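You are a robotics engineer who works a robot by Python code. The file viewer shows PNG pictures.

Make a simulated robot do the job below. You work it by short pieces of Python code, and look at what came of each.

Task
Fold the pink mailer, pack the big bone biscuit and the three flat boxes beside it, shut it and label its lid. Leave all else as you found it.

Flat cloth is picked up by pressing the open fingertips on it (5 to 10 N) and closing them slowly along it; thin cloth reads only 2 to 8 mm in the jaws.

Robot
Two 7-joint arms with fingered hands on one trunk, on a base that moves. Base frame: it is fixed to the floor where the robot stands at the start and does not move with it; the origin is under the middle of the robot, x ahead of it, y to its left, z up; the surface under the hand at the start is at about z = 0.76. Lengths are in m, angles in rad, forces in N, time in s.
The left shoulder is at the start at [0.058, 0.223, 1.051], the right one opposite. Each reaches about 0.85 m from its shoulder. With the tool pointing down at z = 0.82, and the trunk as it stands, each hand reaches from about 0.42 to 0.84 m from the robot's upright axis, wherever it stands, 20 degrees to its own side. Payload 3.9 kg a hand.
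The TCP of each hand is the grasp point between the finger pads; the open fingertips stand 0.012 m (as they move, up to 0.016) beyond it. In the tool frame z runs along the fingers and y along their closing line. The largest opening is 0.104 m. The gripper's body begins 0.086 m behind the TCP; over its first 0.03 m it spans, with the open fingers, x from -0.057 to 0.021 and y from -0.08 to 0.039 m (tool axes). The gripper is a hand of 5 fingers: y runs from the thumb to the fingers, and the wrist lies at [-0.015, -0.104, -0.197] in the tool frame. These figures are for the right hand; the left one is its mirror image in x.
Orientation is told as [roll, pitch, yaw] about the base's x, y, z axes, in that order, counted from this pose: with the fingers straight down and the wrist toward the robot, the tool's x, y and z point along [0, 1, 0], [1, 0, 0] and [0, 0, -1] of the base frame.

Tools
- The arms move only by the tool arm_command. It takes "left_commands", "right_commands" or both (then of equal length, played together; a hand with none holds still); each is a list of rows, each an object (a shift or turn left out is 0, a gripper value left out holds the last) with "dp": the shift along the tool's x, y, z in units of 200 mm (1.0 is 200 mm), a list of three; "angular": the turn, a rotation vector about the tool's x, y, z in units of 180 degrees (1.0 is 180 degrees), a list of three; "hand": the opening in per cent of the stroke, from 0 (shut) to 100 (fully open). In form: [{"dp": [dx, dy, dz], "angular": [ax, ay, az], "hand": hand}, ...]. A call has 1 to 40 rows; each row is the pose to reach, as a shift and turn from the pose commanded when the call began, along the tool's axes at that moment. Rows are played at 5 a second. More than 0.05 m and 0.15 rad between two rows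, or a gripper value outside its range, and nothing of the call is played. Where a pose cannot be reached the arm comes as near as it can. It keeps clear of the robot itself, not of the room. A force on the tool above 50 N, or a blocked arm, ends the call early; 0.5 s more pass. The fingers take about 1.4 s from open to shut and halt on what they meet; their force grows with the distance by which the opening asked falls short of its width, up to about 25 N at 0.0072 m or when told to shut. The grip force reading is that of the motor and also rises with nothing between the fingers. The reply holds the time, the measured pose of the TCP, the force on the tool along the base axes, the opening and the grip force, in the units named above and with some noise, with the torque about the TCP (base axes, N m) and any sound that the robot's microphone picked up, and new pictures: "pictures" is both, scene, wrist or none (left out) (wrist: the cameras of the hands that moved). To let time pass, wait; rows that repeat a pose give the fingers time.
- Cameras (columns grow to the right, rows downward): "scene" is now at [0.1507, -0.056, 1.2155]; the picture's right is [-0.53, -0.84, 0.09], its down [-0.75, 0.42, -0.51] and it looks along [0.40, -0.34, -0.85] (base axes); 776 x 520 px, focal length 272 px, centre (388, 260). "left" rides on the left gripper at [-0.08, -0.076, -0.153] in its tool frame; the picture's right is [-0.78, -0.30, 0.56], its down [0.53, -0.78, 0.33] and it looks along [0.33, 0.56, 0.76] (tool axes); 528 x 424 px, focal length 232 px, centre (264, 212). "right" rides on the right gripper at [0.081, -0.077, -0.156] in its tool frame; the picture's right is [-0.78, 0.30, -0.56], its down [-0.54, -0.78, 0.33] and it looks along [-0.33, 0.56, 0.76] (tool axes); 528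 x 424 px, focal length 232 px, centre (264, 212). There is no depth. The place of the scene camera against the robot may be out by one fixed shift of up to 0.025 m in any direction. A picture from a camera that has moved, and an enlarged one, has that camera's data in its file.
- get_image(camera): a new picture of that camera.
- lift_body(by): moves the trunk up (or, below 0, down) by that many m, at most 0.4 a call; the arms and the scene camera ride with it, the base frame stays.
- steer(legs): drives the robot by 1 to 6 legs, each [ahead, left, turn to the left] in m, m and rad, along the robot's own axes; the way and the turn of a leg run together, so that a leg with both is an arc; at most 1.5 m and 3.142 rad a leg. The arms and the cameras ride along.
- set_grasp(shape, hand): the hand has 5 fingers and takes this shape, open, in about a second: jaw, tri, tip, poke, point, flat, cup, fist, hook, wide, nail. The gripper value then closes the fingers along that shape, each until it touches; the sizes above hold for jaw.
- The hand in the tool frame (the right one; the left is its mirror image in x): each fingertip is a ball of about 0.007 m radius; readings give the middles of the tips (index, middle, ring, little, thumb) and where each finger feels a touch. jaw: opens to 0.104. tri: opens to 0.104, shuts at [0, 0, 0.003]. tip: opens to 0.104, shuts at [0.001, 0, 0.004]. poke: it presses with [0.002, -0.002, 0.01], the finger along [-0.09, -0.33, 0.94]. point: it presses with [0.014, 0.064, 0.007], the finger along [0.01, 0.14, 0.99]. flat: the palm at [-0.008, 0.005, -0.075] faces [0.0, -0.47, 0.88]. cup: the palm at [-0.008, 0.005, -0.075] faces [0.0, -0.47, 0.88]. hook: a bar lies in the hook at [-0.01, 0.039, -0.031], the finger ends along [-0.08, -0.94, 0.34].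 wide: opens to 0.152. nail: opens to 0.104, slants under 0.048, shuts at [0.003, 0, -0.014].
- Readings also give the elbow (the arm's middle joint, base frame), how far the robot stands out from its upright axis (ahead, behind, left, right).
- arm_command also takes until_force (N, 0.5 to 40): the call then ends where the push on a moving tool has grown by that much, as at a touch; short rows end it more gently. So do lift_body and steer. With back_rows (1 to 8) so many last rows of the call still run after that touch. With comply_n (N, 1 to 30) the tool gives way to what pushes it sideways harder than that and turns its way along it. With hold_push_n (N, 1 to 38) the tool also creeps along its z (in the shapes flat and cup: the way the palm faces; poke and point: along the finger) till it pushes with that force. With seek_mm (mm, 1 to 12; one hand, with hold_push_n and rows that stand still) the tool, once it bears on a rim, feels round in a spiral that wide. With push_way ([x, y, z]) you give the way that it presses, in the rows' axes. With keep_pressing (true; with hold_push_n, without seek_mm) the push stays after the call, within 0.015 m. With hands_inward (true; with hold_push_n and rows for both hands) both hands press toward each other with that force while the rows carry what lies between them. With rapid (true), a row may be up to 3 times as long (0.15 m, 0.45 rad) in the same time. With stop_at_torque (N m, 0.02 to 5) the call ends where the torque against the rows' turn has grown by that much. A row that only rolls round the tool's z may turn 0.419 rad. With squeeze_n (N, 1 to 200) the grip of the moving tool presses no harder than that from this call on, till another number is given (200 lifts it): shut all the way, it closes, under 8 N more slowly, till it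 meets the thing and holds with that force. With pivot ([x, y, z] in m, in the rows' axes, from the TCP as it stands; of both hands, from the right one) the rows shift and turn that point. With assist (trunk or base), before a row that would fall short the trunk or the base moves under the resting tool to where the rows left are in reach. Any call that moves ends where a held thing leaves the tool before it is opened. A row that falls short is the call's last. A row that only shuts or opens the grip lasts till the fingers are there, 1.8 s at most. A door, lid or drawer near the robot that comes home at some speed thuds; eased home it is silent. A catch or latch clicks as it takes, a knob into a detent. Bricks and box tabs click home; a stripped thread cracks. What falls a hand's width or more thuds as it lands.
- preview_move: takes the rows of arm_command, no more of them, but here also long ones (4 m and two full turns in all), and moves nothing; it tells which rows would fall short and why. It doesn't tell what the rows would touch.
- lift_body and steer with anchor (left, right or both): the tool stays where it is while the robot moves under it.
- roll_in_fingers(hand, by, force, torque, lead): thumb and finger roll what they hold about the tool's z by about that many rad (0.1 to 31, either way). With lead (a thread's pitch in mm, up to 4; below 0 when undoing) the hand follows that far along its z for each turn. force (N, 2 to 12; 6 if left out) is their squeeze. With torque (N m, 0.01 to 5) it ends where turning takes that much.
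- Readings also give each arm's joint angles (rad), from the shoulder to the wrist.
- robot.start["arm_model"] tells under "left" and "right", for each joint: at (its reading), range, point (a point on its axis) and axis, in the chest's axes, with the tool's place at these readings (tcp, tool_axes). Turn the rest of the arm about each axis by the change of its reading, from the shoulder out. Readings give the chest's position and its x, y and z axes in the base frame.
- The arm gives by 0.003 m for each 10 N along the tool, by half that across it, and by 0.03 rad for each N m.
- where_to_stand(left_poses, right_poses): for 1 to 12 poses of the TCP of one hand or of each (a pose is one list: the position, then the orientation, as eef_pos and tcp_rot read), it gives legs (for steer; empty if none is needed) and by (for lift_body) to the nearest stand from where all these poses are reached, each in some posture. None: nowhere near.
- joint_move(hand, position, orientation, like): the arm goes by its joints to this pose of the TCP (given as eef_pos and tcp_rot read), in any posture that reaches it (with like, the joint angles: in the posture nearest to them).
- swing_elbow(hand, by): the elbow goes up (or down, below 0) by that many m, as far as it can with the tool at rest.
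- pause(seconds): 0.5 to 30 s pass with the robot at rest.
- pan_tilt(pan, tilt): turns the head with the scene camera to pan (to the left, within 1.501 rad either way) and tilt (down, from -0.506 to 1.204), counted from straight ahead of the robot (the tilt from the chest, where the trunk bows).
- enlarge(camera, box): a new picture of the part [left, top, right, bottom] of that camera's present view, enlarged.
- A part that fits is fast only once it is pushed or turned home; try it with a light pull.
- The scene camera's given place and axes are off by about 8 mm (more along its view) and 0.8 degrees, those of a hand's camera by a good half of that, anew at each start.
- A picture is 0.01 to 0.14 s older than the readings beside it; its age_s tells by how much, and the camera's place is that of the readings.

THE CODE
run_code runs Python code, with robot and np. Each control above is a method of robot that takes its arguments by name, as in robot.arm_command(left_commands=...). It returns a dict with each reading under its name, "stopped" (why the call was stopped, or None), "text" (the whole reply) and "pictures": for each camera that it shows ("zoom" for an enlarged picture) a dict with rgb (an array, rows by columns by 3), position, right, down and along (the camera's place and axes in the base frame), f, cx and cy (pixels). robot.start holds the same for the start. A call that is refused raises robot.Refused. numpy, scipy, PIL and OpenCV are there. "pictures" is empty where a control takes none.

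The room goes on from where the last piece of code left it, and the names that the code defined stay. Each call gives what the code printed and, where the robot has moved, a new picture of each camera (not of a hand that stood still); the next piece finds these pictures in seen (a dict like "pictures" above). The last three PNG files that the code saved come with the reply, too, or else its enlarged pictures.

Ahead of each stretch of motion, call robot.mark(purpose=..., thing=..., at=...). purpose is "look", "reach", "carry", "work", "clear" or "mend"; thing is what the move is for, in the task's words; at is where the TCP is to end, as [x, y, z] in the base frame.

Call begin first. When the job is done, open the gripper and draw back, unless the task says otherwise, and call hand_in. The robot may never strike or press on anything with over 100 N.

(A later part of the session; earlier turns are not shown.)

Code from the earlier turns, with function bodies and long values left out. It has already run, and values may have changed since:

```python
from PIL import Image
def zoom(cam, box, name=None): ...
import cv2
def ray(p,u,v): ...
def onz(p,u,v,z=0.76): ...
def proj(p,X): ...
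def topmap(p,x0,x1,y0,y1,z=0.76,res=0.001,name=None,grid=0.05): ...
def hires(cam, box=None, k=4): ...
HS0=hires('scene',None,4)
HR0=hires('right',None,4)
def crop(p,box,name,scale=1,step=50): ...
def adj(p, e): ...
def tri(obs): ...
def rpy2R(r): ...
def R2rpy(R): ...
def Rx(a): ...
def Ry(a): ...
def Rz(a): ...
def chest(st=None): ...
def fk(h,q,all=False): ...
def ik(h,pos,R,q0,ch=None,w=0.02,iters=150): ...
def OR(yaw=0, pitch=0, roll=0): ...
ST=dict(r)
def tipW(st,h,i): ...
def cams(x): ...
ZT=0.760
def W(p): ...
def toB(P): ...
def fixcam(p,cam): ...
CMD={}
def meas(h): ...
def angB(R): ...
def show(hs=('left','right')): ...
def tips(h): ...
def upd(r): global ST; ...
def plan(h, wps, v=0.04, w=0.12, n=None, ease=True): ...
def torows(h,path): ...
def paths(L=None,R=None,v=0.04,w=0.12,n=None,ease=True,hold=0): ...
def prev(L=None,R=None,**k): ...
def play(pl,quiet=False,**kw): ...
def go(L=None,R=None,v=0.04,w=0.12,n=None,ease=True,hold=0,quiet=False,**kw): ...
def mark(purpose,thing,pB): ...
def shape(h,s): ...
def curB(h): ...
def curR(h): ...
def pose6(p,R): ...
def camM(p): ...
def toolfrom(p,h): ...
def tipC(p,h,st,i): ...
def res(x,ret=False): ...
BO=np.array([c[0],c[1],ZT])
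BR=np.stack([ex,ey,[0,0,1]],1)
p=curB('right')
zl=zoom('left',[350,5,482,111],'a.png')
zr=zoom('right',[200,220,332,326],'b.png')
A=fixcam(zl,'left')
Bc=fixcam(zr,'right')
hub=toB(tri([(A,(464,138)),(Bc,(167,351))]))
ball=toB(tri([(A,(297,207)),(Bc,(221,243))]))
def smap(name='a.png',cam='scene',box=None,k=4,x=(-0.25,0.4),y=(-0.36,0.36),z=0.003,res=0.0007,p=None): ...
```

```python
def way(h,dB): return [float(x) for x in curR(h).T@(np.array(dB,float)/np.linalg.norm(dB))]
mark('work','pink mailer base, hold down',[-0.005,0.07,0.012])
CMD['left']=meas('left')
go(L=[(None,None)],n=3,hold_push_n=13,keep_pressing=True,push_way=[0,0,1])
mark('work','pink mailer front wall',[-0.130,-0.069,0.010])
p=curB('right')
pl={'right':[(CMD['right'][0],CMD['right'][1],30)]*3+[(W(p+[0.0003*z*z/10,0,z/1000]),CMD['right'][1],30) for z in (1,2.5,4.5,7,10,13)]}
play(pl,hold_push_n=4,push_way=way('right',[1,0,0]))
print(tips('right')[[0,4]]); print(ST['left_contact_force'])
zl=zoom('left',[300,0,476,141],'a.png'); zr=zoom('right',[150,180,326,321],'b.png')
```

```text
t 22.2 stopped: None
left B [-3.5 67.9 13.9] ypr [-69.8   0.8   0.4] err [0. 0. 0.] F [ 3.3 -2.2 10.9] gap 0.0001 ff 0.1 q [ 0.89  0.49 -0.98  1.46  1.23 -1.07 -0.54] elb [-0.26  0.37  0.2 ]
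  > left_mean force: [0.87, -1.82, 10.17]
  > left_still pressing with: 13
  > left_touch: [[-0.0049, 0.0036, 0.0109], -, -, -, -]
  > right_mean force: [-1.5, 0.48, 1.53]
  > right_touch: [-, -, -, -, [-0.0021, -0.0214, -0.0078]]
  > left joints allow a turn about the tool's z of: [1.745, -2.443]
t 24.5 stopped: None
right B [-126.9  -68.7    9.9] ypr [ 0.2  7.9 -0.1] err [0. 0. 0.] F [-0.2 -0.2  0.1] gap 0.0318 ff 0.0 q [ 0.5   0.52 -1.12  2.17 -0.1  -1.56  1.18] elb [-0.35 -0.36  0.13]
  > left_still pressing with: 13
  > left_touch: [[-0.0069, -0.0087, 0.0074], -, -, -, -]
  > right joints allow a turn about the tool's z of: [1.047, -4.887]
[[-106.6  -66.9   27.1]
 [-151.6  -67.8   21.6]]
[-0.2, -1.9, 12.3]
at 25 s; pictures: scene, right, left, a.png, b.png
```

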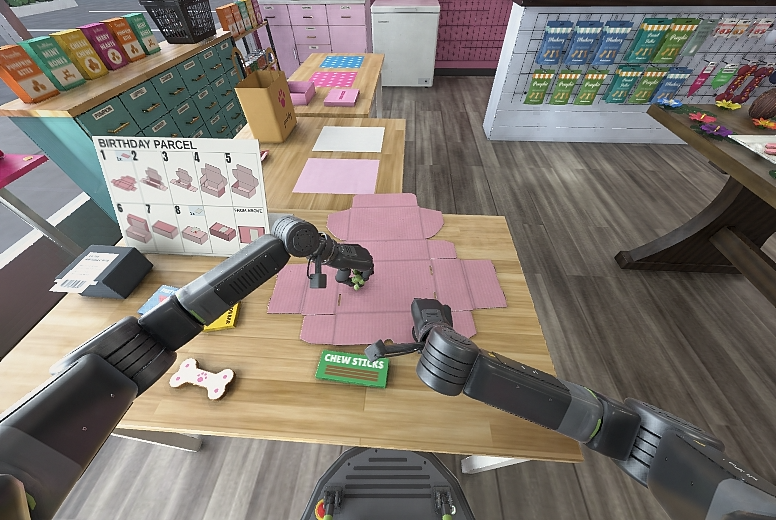

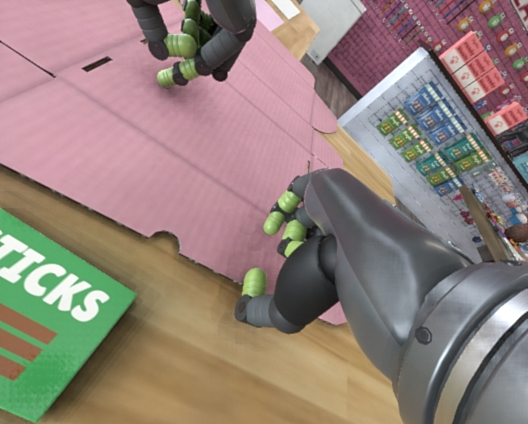

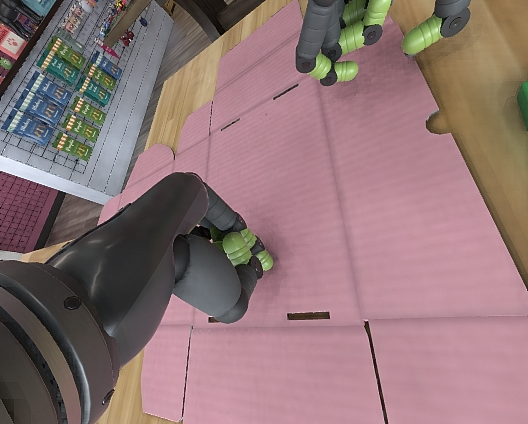

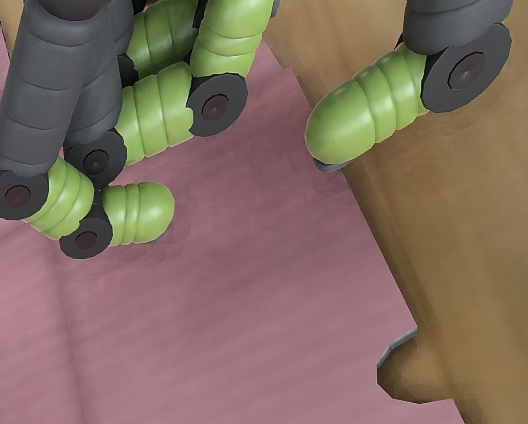

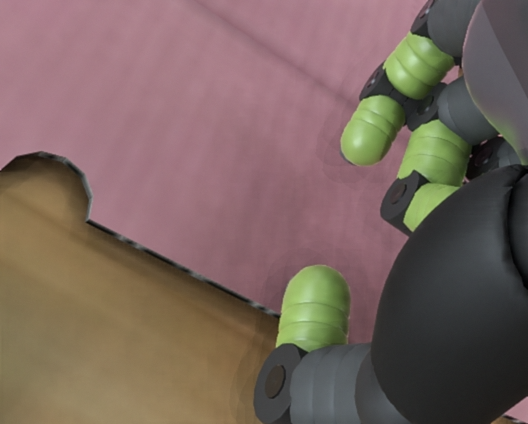

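```python
A=fixcam(zl,'left'); Bc=fixcam(zr,'right')
print('nR',toB(tri([(A,(417,327)),(Bc,(88,220))])), toB(onz(A,417,327,ZT+0.003)), toB(onz(Bc,88,220,ZT+0.003)))
print(ST['left_fingertips'],tips('left')[0])
smap(box=[240,170,560,400]);
zoom('right',[100,20,276,161],'b.png')
```

```text
nR [-0.1536 -0.0138  0.0054] [-0.1544 -0.0153  0.003 ] [-0.1522 -0.0144  0.003 ]
[[-0.0038, -0.009, -0.0016], [0.0091, -0.004, -0.0468], [0.0248, -0.0071, -0.0551], [0.037, -0.0078, -0.0623], [-0.0071, -0.0027, -0.0416]] [-11.3  74.8  11.1]
at 25 s; pictures: a.png, b.png
```

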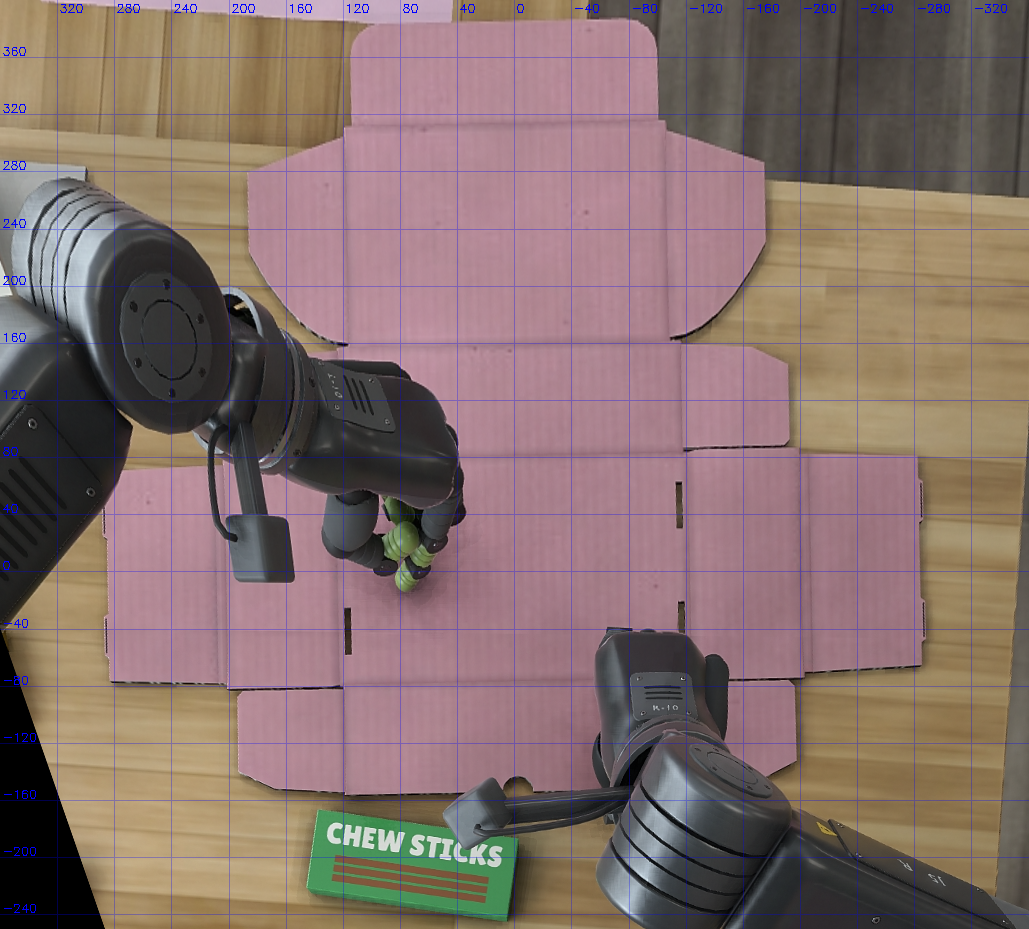

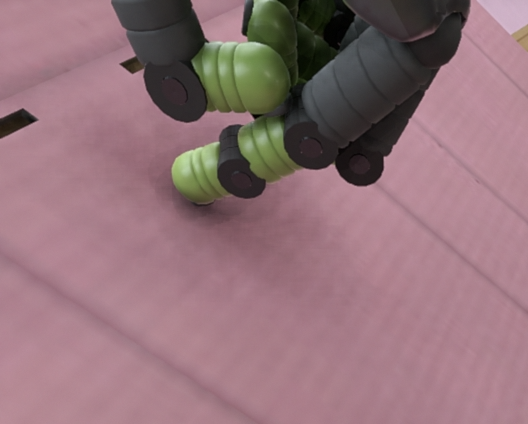

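```python
def up(p,box,name,s=3):
    l,t,r_,b=box; im=cv2.resize(np.ascontiguousarray(p['rgb'][t:b,l:r_]),None,fx=s,fy=s,interpolation=cv2.INTER_CUBIC); 
    im=(255*(im/255.)**0.7).astype(np.uint8); Image.fromarray(im).save(name)
z1=zoom('left',[385,0,473,71]); up(z1,[60,150,360,400],'a.png')
up(HR0,[830,1190,1060,1420],'b.png',4)
up(HS0,[2110,540,2250,680],'c.png',6)
```

```text
at 25 s; pictures: a.png, b.png, c.png
```

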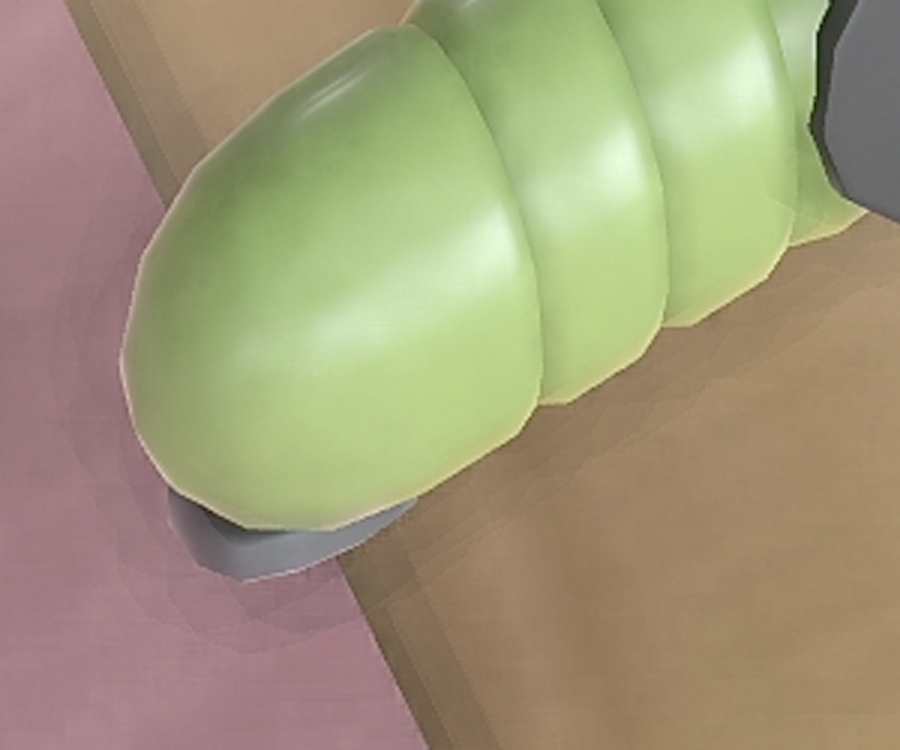

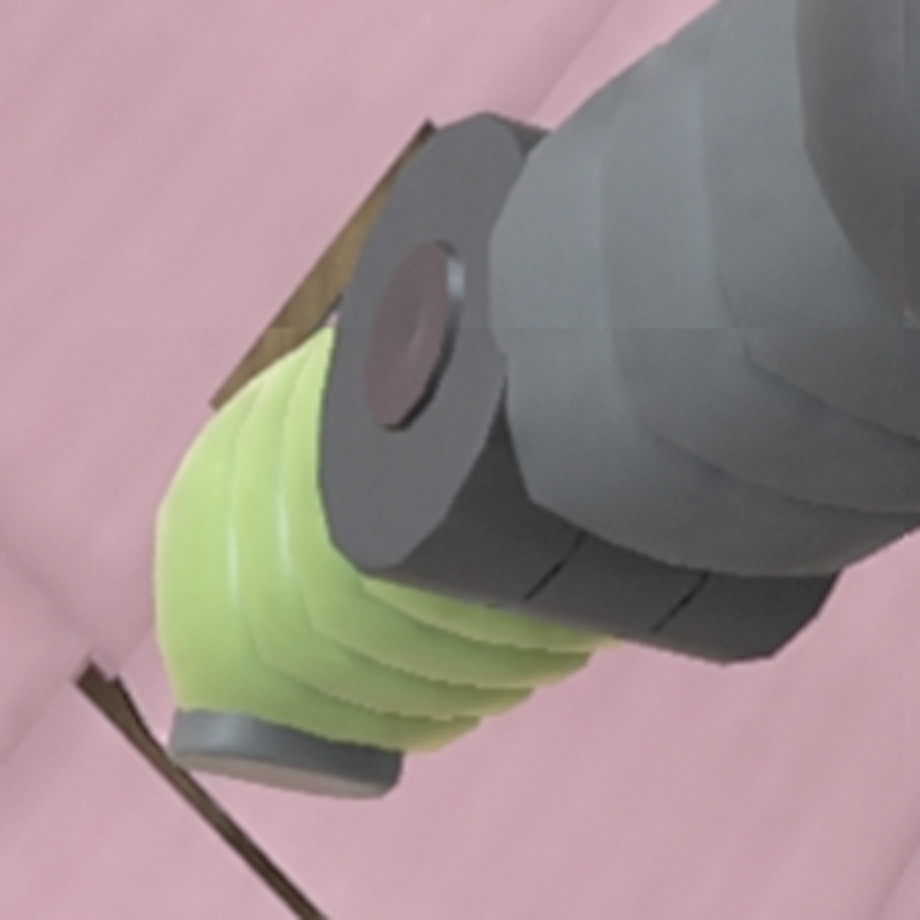

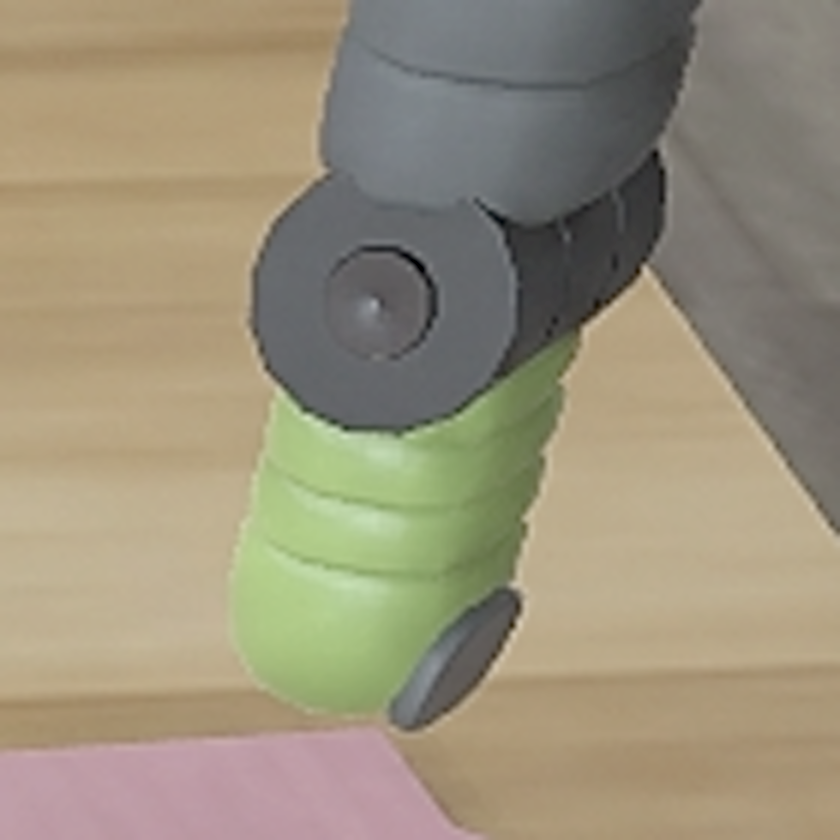

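```python
def reframe(dx,dy,dyaw):
    global BO,BR
    BO=BO+BR@np.array([dx,dy,0]); BR=BR@Rz(dyaw); print('frame',BO,np.degrees(np.arctan2(BR[1,0],BR[0,0])))
reframe(0.0015,0.0003,1.1)
CMD['left']=meas('left')
mark('mend','pink mailer base, hold down',[0.02,0.045,0.04])
TH_OPEN=np.array([0.0,-0.058,0.002])
def tcp_for(tipB,R,off): return np.array(tipB)-R@np.array(off)
Rr=OR(0,4)
go(L=[([0.0,0.065,0.03],None),([0.02,0.045,0.035],OR(-85,2))],R=[(tcp_for([-0.17,-0.065,0.022],Rr,TH_OPEN)+[0,0,0.004],Rr,100)],n=8,quiet=True)
shape('left','jaw')
mark('work','pink mailer base, hold down',[0.02,0.045,0.013])
go(L=[([0.02,0.045,0.016],None)],R=[(tcp_for([-0.169,-0.065,0.013],Rr,TH_OPEN),None)],n=3,quiet=True)
go(L=[(None,None)],n=6,hold_push_n=11,keep_pressing=True,push_way=[0,0,1])
print(tips('left'))
mark('reach','pink mailer front wall',tcp_for([-0.169,-0.065,0.008],Rr,TH_OPEN))
go(R=[(curB('right')+[0,0,-0.010],None)],n=8,ease=False,until_force=1.5)
print(tips('right')[[0,4]],ST['right_fingertips'][4])
```

```text
frame [ 0.4181 -0.4575  0.76  ] -18.954553250175724
left jaw None [[-4.0, 55.0, 4.0], [11.0, 56.0, 4.0], [27.0, 54.0, 1.0], [44.0, 51.0, -15.0], [-1.0, -56.0, 3.0]] 0.0942
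t 30.9 stopped: None
left B [20.3 44.8 13.1] ypr [-85.1   1.9   0.1] err [0. 0. 0.] F [-0.8  2.4 12.5] gap 0.0941 ff 0.0 q [ 0.98  0.34 -0.96  1.16  1.41 -1.18 -0.95] elb [-0.23  0.33  0.21]
  > left_mean force: [-0.45, 1.31, 9.11]
  > left_still pressing with: 11
  > left_touch: [-, [0.0097, 0.0622, 0.012], -, -, [-0.0028, -0.0658, 0.0073]]
  > right_mean force: [-0.09, 0.12, -0.1]
  > left joints allow a turn about the tool's z of: [0.873, -3.142]
[[ 19.  -13.8  12.2]
 [ 36.8 -13.4  11. ]
 [ 53.  -11.8  14.6]
 [ 67.3  -7.8  34.4]
 [ 15.5 104.2   9.7]]
t 33.2 stopped: stopped in row 7 (right hand): the force on the tool changed by as much as was asked; the commanded pose now lies on the row's line, as far along as the tool got
right B [-112.4  -65.2   12.3] ypr [-0.4  4.2  0.1] err [0. 0. 0.] F [-0.1 -0.1  0.8] gap 0.0962 ff 0.1 q [ 0.55  0.49 -1.06  2.11  0.03 -1.57  1.12] elb [-0.35 -0.35  0.13]
  > left_still pressing with: 11
  > left_touch: [-, [0.0093, 0.0627, 0.0118], -, -, [-0.0024, -0.0617, 0.0084]]
  > right_touch: [-, -, -, -, [-0.0004, -0.0598, 0.0084]]
  > right joints allow a turn about the tool's z of: [1.047, -4.363]
  > stopped in row 7 (right hand): the force on the tool changed by as much as was asked; the commanded pose now lies on the row's line, as far along as the tool got
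[[ -54.5  -66.1   14.7]
 [-171.9  -65.5    6.6]] [-0.0007, -0.0597, 0.0013]
at 34 s; pictures: scene, right, left
```

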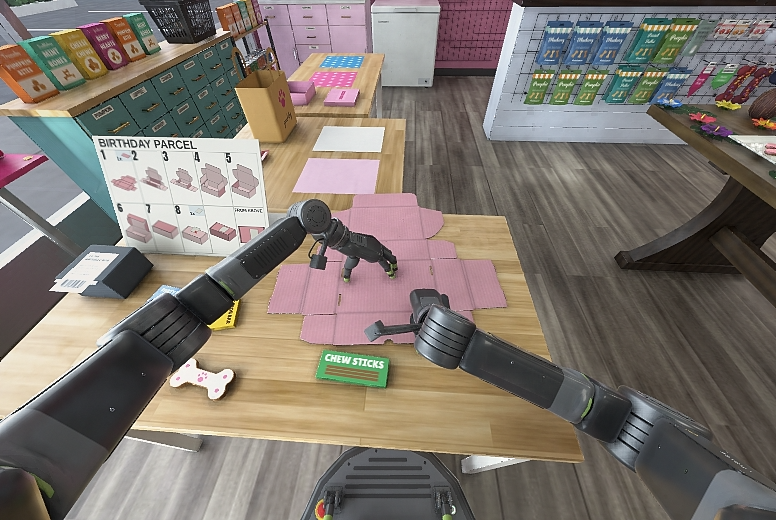

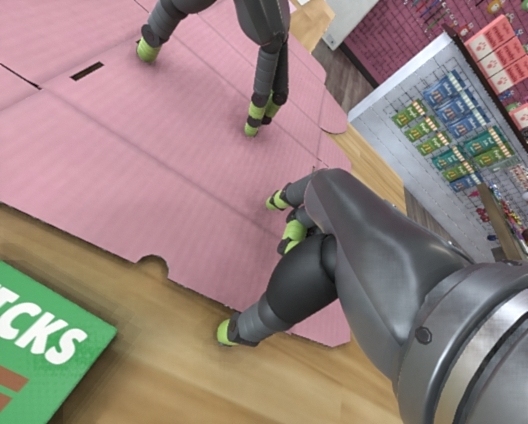

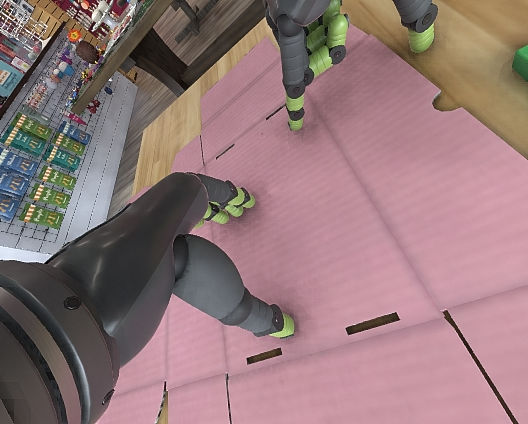

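```python
mark('work','pink mailer front wall',[-0.10,-0.065,0.05])
go(R=[(curB('right')+[0.014,0,0],None)],n=8,ease=False,until_force=2.5)
print(tips('right')[4],ST['right_fingertips'][4])
off=np.array(ST['right_fingertips'][4]); t0=curB('right')+curR('right')@off
print(t0)
```

```text
t 36.4 stopped: stopped in row 8 (right hand): the force on the tool changed by as much as was asked; the commanded pose now lies on the row's line, as far along as the tool got
right B [-102.8  -65.2   12.2] ypr [-0.5  3.9  0.1] err [0. 0. 0.] F [-1.  -0.4  1.3] gap 0.0939 ff 0.1 q [ 0.56  0.48 -1.04  2.08  0.05 -1.56  1.1 ] elb [-0.34 -0.35  0.13]
  > left_still pressing with: 11
  > left_touch: [-, [0.0091, 0.0621, 0.0109], -, -, [-0.0024, -0.063, 0.007]]
  > right_touch: [-, -, -, -, [0.0005, -0.055, 0.0057]]
  > right joints allow a turn about the tool's z of: [1.047, -4.363]
  > stopped in row 8 (right hand): the force on the tool changed by as much as was asked; the commanded pose now lies on the row's line, as far along as the tool got
[-159.3  -64.4    7.2] [0.0003, -0.0567, 0.0012]
[-0.1593 -0.0644  0.0072]
at 37 s; pictures: scene, right
```

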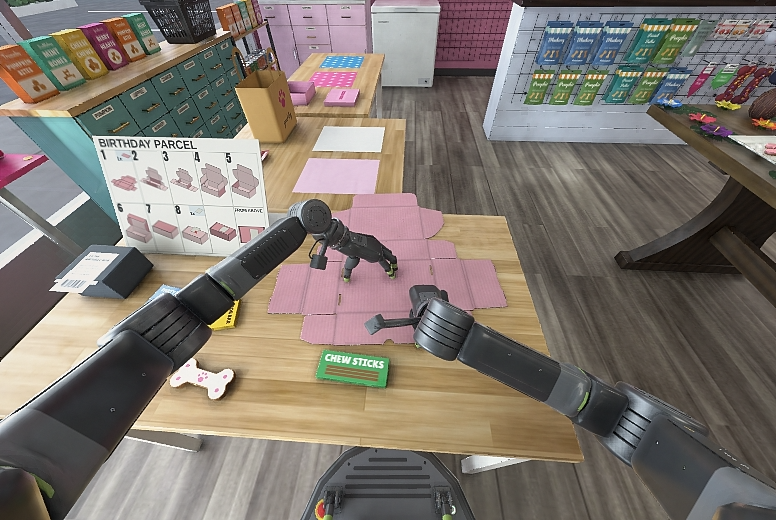

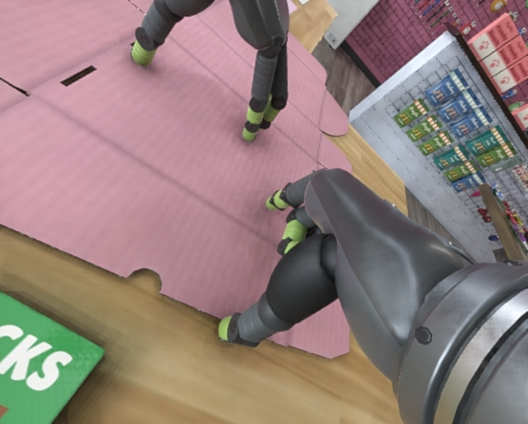

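```python
zoom('left',[350,0,482,106],'c.png')
path=[]
for pit,dz in [(4,0),(4,0),(7,0),(11,0),(15,0.2),(20,0.7),(25,1.5),(30,3),(35,5),(40,8),(40,11)]:
    R=OR(0,pit); path.append((W(tcp_for(t0+[0,0,dz/1000],R,off)),BR@R,100))
print(robot.preview_move(right_commands=torows('right',path))['text'][:200])
play({'right':path},hold_push_n=4,push_way=way('right',[1,0,0]))
print(tips('right')[[0,4]],ST['right_fingertips'][4]); print(ST['left_contact_force'])
zl=zoom('left',[330,0,506,141],'a.png'); zr=zoom('right',[100,260,276,401],'b.png')
```

```text
every row is in reach
right fingertips at the last pose, as now bent (base frame): [[0.33, -0.496, 0.851], [0.253, -0.479, 0.849], [0.24, -0.492, 0.852], [0.232, -0.502, 0.857], [0.248, -0.467, 0.776]
t 42.3 stopped: None
right B [-108.2  -65.2   58. ] ypr [ 0.4 40.5 -0.3] err [0. 0. 0.] F [-0.4  0.2 -0.1] gap 0.099 ff 0.1 q [ 0.36  0.56 -1.23  2.17 -0.84 -1.34  1.37] elb [-0.4  -0.37  0.11]
  > left_still pressing with: 11
  > left_touch: [-, [0.0092, 0.0621, 0.0123], -, -, [-0.0036, -0.0647, 0.0071]]
  > right joints allow a turn about the tool's z of: [1.571, -4.363]
[[ -62.9  -65.4   94.3]
 [-151.7  -65.3   18.4]] [0.0003, -0.0588, 0.0019]
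[0.7, 1.9, 12.0]
at 44 s; pictures: scene, right, c.png, a.png, b.png
```

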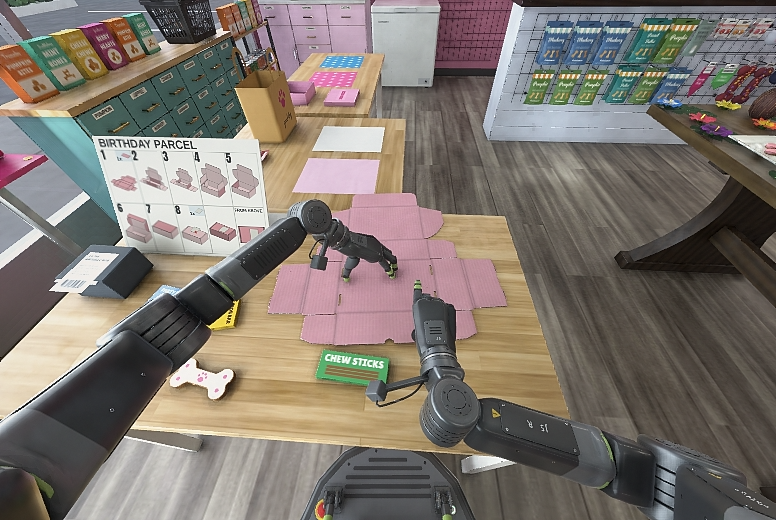

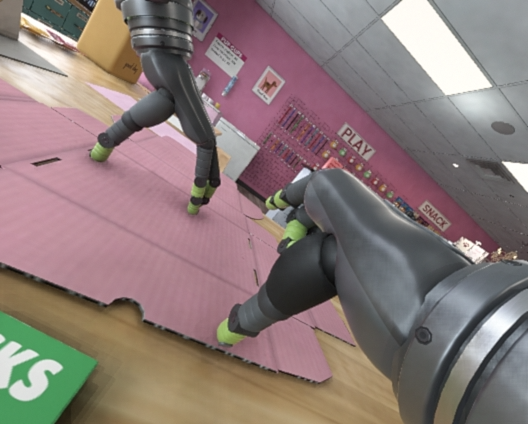

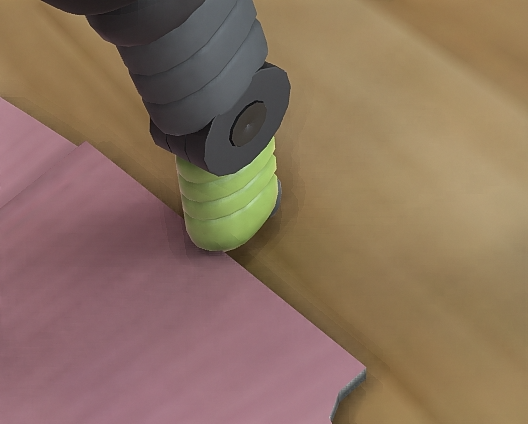

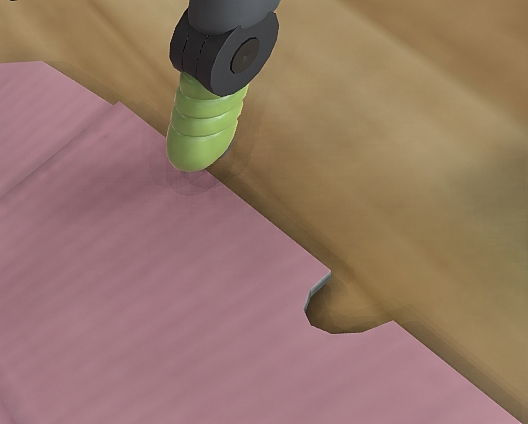

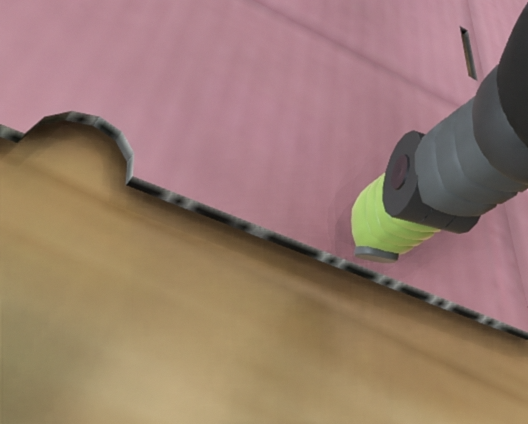

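```python
A=fixcam(zl,'left'); Bc=fixcam(zr,'right')
print('nR',toB(tri([(A,(331,270)),(Bc,(131,178))])), toB(onz(A,331,270,ZT+0.003)), toB(onz(Bc,131,178,ZT+0.003)))
print('nL',toB(tri([(A,(393,320)),(Bc,(24,134))])))
print('nR lower',toB(onz(Bc,128,186,ZT-0.0005)))
zoom('right',[90,280,178,351],'a.png'); zoom('right',[250,310,382,416],'b.png')
smap('c.png',box=[240,170,560,400]);
```

```text
nR [-0.1553 -0.0133  0.0044] [-0.1559 -0.0153  0.003 ] [-0.1546 -0.013   0.003 ]
nL [-0.1553  0.0086  0.0047]
nR lower [-0.1534 -0.0138 -0.0005]
at 48 s; pictures: a.png, b.png, c.png
```

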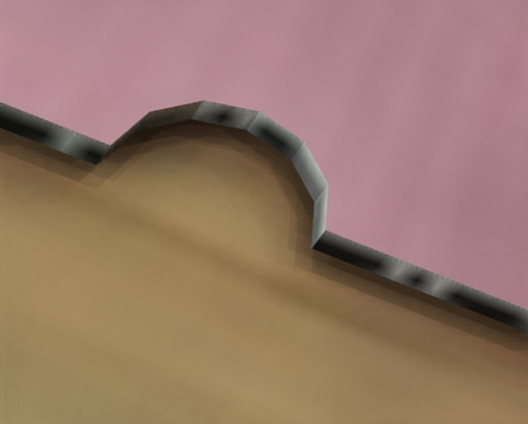

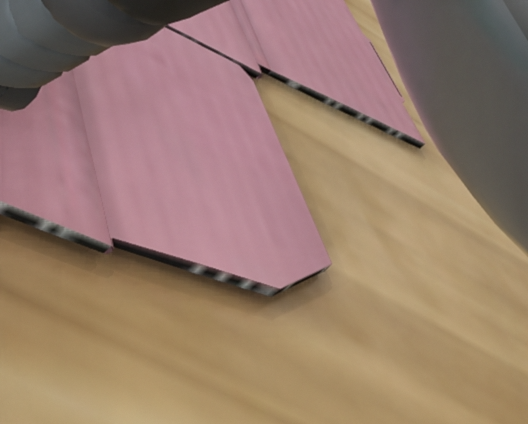

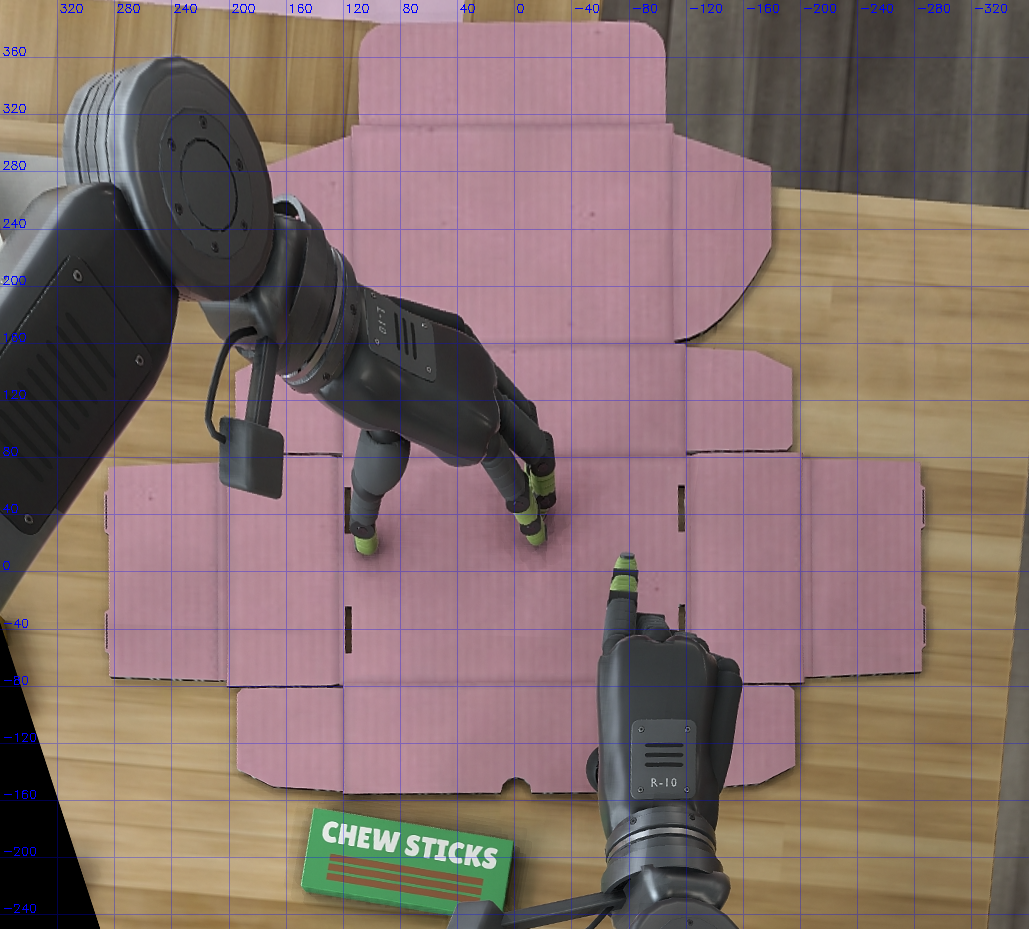

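```python
P=fixcam(hires('scene',None,2),'scene')
Image.fromarray(P['rgb'][380:1040,500:1300]).save('a.png')
smap('b.png',x=(-0.40,0.42),y=(-0.55,0.55),z=0.0,res=0.001,p=P);
print('robot in B',toB(list(ST['robot x, y, heading'][:2])+[ZT]),np.degrees(ST['robot x, y, heading'][2]))
smap('c.png',x=(-0.9,0.2),y=(-0.8,0.6),z=-0.73,res=0.0013,p=P);
```

```text
robot in B [-0.5161  0.0144  0.    ] -19.938931270552647
at 52 s; pictures: a.png, b.png, c.png
```

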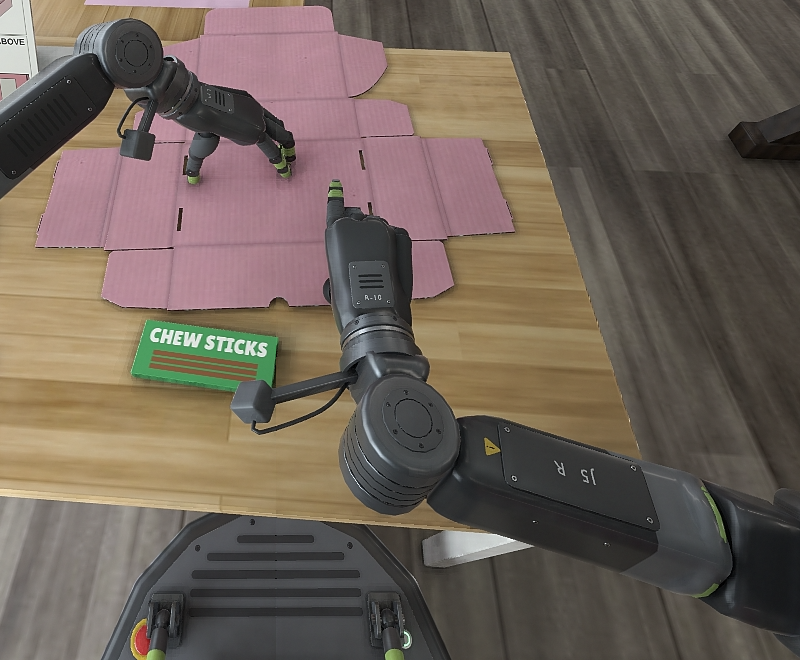

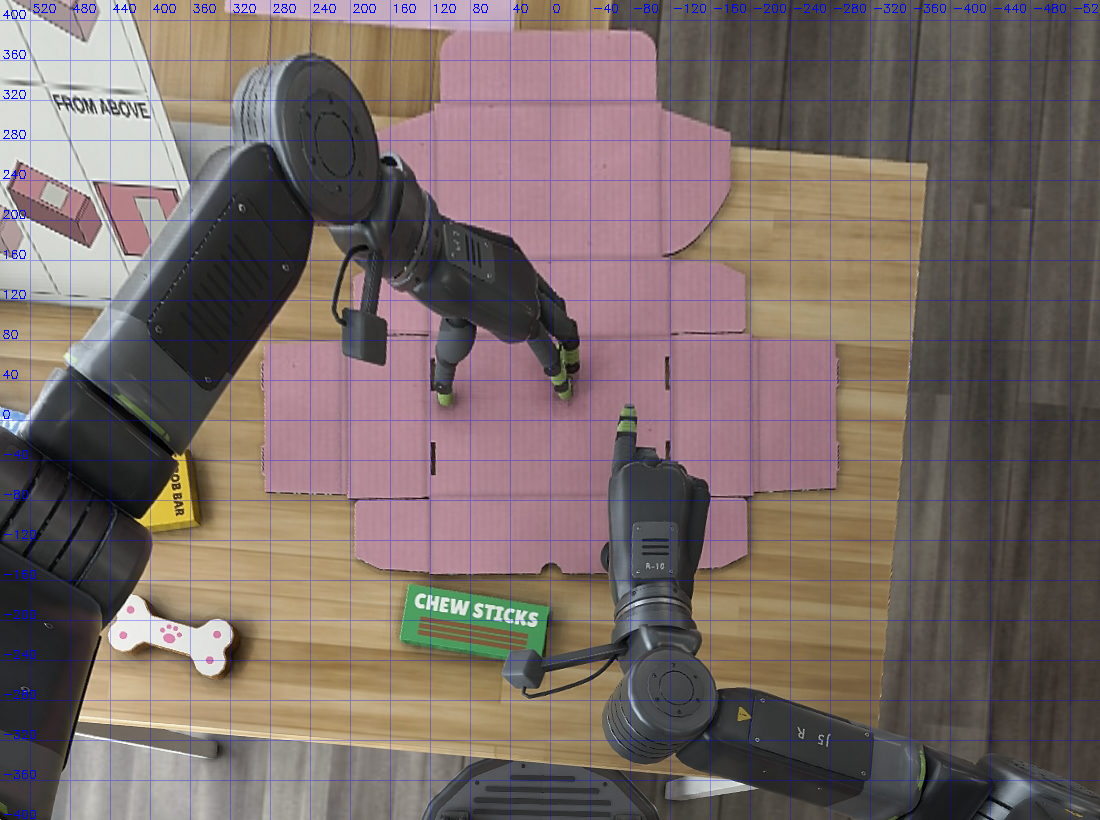

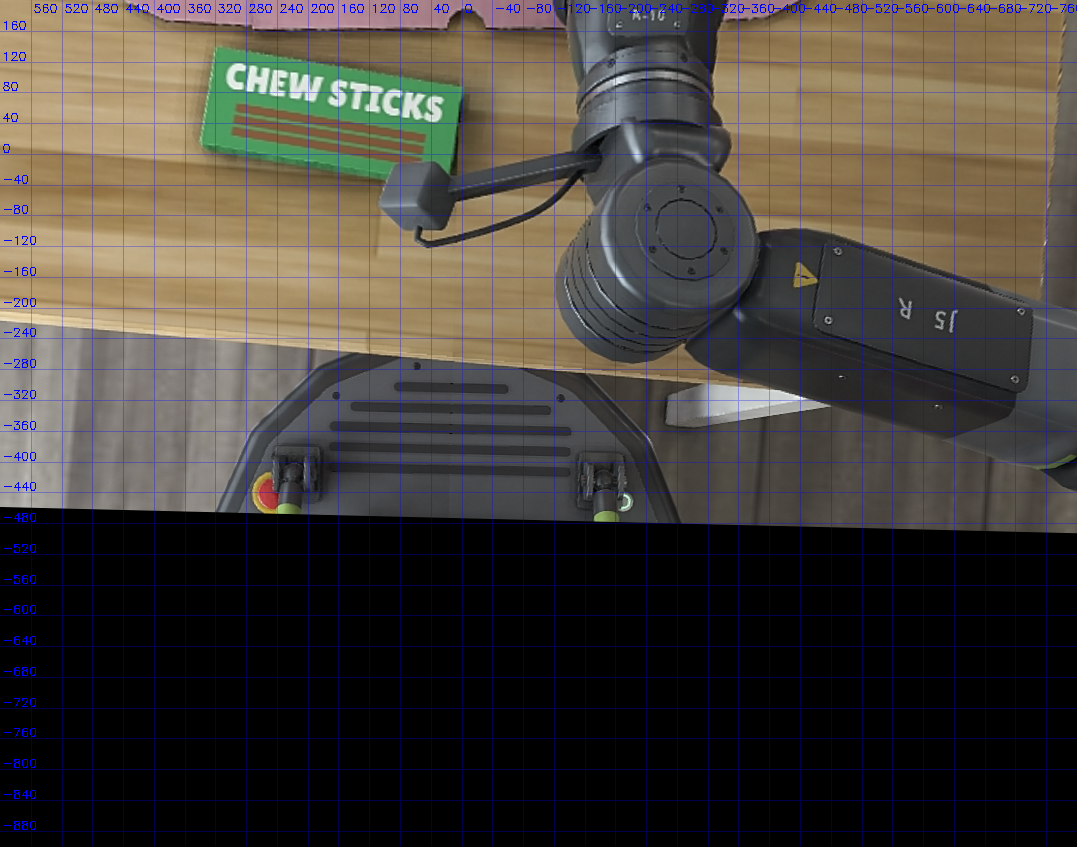

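```python
C1=np.array([-0.105,-0.250,0]); Y1=-5.0
def b2B(p,C=C1,Y=Y1): return C+Rz(Y)@np.array(p,float)
TH45=np.array([0.0005,-0.031,-0.0145])
Rw=OR(20,25)
wait=tcp_for(b2B([-0.185,-0.115,0.025]),Rw,TH45)
prev(R=[([-0.14,-0.2,0.075],OR(10,32),70),(wait,Rw,45)])
CMD['left']=meas('left'); pL=curB('left'); RL=curR('left'); print(pL,angB(CMD['left'][1]))
Lw=[]
for C,Y,pt in [([0.002,-0.03,0],-1,-2),([0.0,-0.12,0],-4,-3),([-0.005,-0.205,0],-5,-3),([-0.04,-0.24,0],-5,-3),(C1,Y1,-3)]:
    Lw.append((b2B(pL,np.array(C),Y),Rz(Y)@OR(-85,2+pt)))
prev(L=Lw,v=0.02)
for nm,p,R in [('hook',b2B([0.29,-0.13,-0.012]),Rz(Y1)@OR(0,0)),('hook2',b2B([0.29,-0.13,-0.012]),Rz(Y1)@OR(-15,-10))]:
    q,ep,er,J=ik('right',W(p),BR@R,ST['right_joint angles']); print(nm,np.round(q,2),ep,er)
```

```text
rows [11] every row is in reach
right fingertips at the last pose, as now bent (base frame): [[0.11, -0.689, 0.806], [0.034, -0.699, 0.825], [0.027, -0.715, 0.831], [0.024, -0.727, 0.837], [0.004, -0.69, 0.757]]
[0.022  0.0441 0.0117] [-85.1   1.9   0.1]
rows [20] every row is in reach
left fingertips at the last pose, as now bent (base frame): [[0.25, -0.681, 0.761], [0.266, -0.687, 0.76], [0.282, -0.692, 0.764], [0.297, -0.696, 0.782], [0.294, -0.572, 0.765]]
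hook [ 1.21  0.39 -0.86  0.22  1.13 -0.67 -0.25] 1.8925586113063815e-08 3.416835916317827e-08
hook2 [ 1.3   0.29 -1.34  0.03  1.38 -0.8   0.09] 0.02854169890729372 0.009708834316097488
at 54 s; pictures: scene
```

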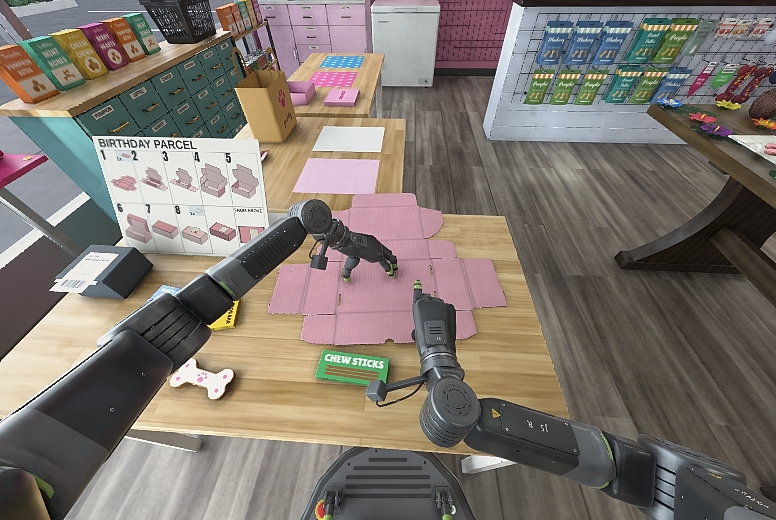

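```python
C1=np.array([-0.115,-0.249,0])
wait=tcp_for(b2B([-0.185,-0.118,0.025],C1),Rw,TH45)
mark('reach','pink mailer front wall',wait)
go(R=[([-0.14,-0.2,0.075],OR(10,32),70),(wait,Rw,45)])
print(ST['right_fingertips'],tips('right')[[0,4]])
CMD['left']=meas('left'); pL=curB('left')
Lw=[(b2B(pL,np.array(C),Y),Rz(Y)@OR(-85,2+pt)) for C,Y,pt in [([0.003,-0.03,0],-1,-2),([0.0,-0.13,0],-4,-3)]]
mark('carry','pink mailer, slide to the table edge',b2B(pL,C1))
go(L=Lw,v=0.02,hold_push_n=8,keep_pressing=True,push_way=way('left',[0,0,-1]))
smap(box=[240,170,640,430],y=(-0.5,0.3),res=0.0008);
```

```text
t 58.2 stopped: None
right B [-277.1 -337.9   25.2] ypr [19.8 24.8  0.5] err [0.2 1.3 0.2] F [-0.2 -0.4  0.1] gap 0.0468 ff 0.1 q [ 0.    1.77 -1.3   2.25 -1.51 -0.81  2.6 ] elb [-0.49 -0.53  0.43]
  > left_still pressing with: 11
  > left_touch: [-, [0.0074, 0.0625, 0.0102], -, -, [-0.002, -0.0636, 0.0084]]
  > right joints allow a turn about the tool's z of: [1.047, -2.269]
[[0.0011, 0.0307, -0.0142], [-0.0097, -0.0037, -0.0471], [-0.0245, -0.0073, -0.0557], [-0.036, -0.0087, -0.0623], [0.0015, -0.0315, -0.0144]] [[-256.8 -329.5   51. ]
 [-310.1 -348.3   25.1]]
t 60.9 stopped: None
left B [ 24.1 -87.   12.7] ypr [-89.   -0.1  -0.1] err [0. 0. 0.] F [-0.2  4.6 11.4] gap 0.1015 ff 0.0 q [ 1.09 -0.03 -1.02  0.82  1.33 -1.14 -0.96] elb [-0.2   0.21  0.23]
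  > left_still pressing with: 8
  > left_touch: [[-0.0049, 0.0591, 0.0092], [0.0087, 0.0593, 0.0094], -, -, [-0.0004, -0.0597, 0.0096]]
  > left joints allow a turn about the tool's z of: [0.175, -2.094]
at 61 s; pictures: scene, right, left, a.png
```

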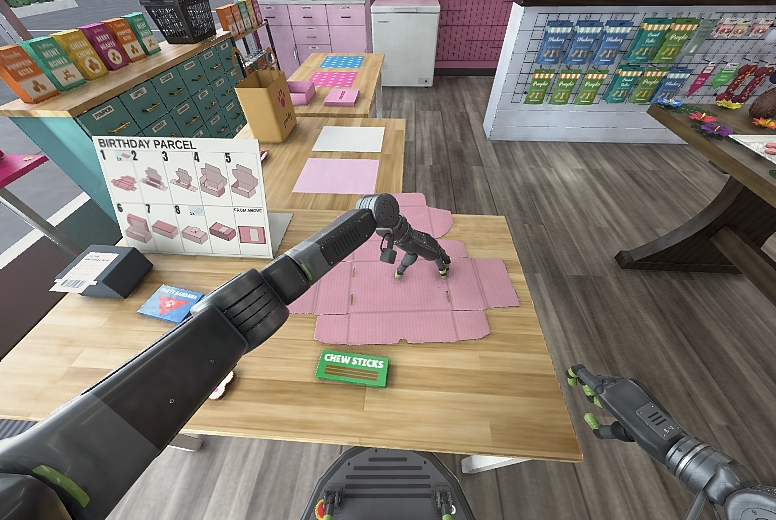

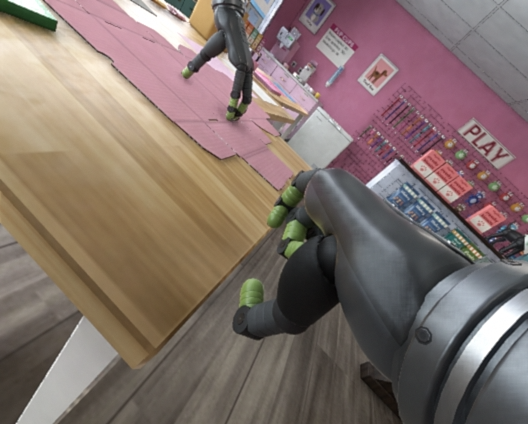

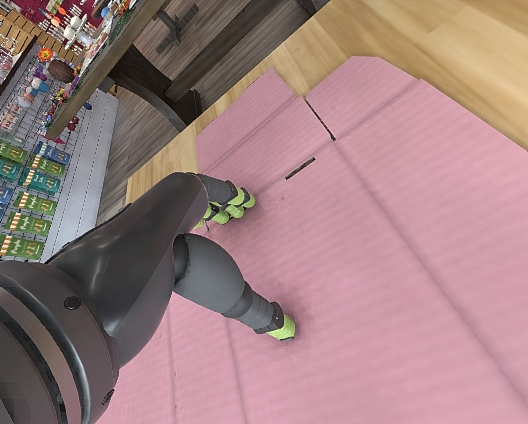

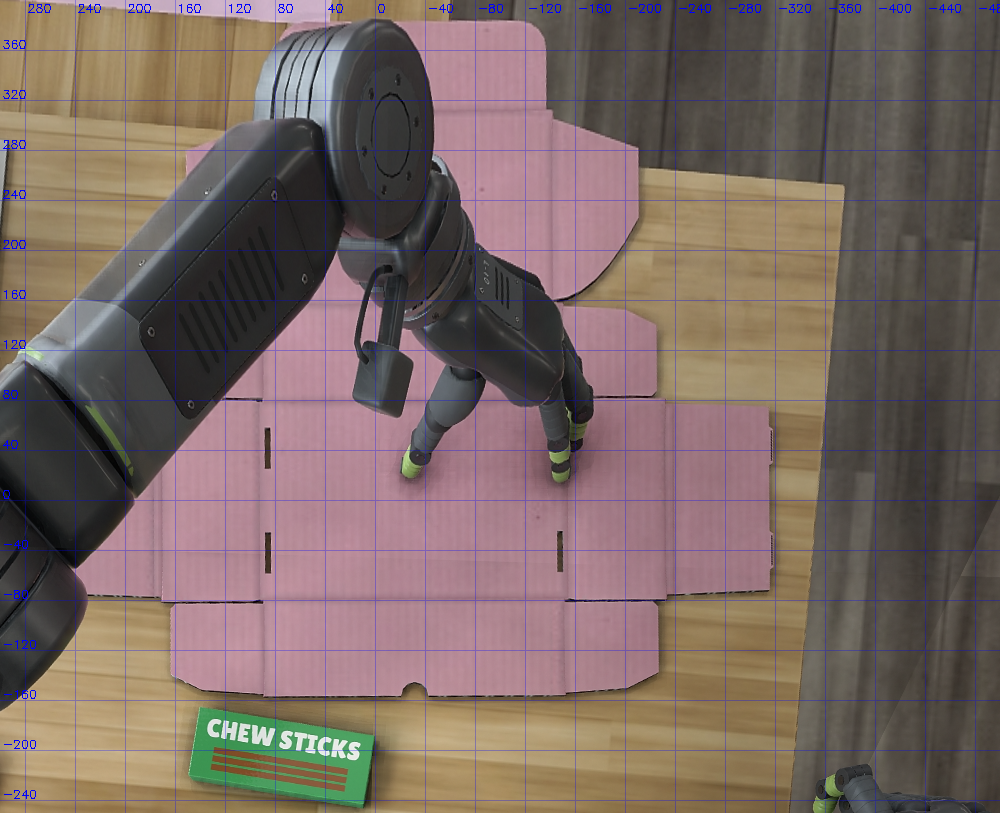

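```python
print(np.round(1000*np.array(ST['left_fingertips']),1)); print(ST['left_touch']); print(tips('left'))
zoom('right',[170,55,258,126],'a.png'); zoom('scene',[380,240,470,300],'b.png'); zoom('left',[250,290,338,361],'c.png')
```

```text
[[ -6.3  58.2   2.9]
 [ 10.9  58.5   3.4]
 [ 27.8  59.2   0.5]
 [ 42.4  57.1 -19.3]
 [ -0.6 -60.    1.2]]
[[-0.0049, 0.0591, 0.0092], [0.0087, 0.0593, 0.0094], None, None, [-0.0004, -0.0597, 0.0096]]
[[  18.8 -145.3    9.7]
 [  36.  -145.3    9.2]
 [  52.9 -145.7   12.1]
 [  67.5 -143.4   31.8]
 [  22.4  -27.1   11.6]]
at 61 s; pictures: a.png, b.png, c.png
```

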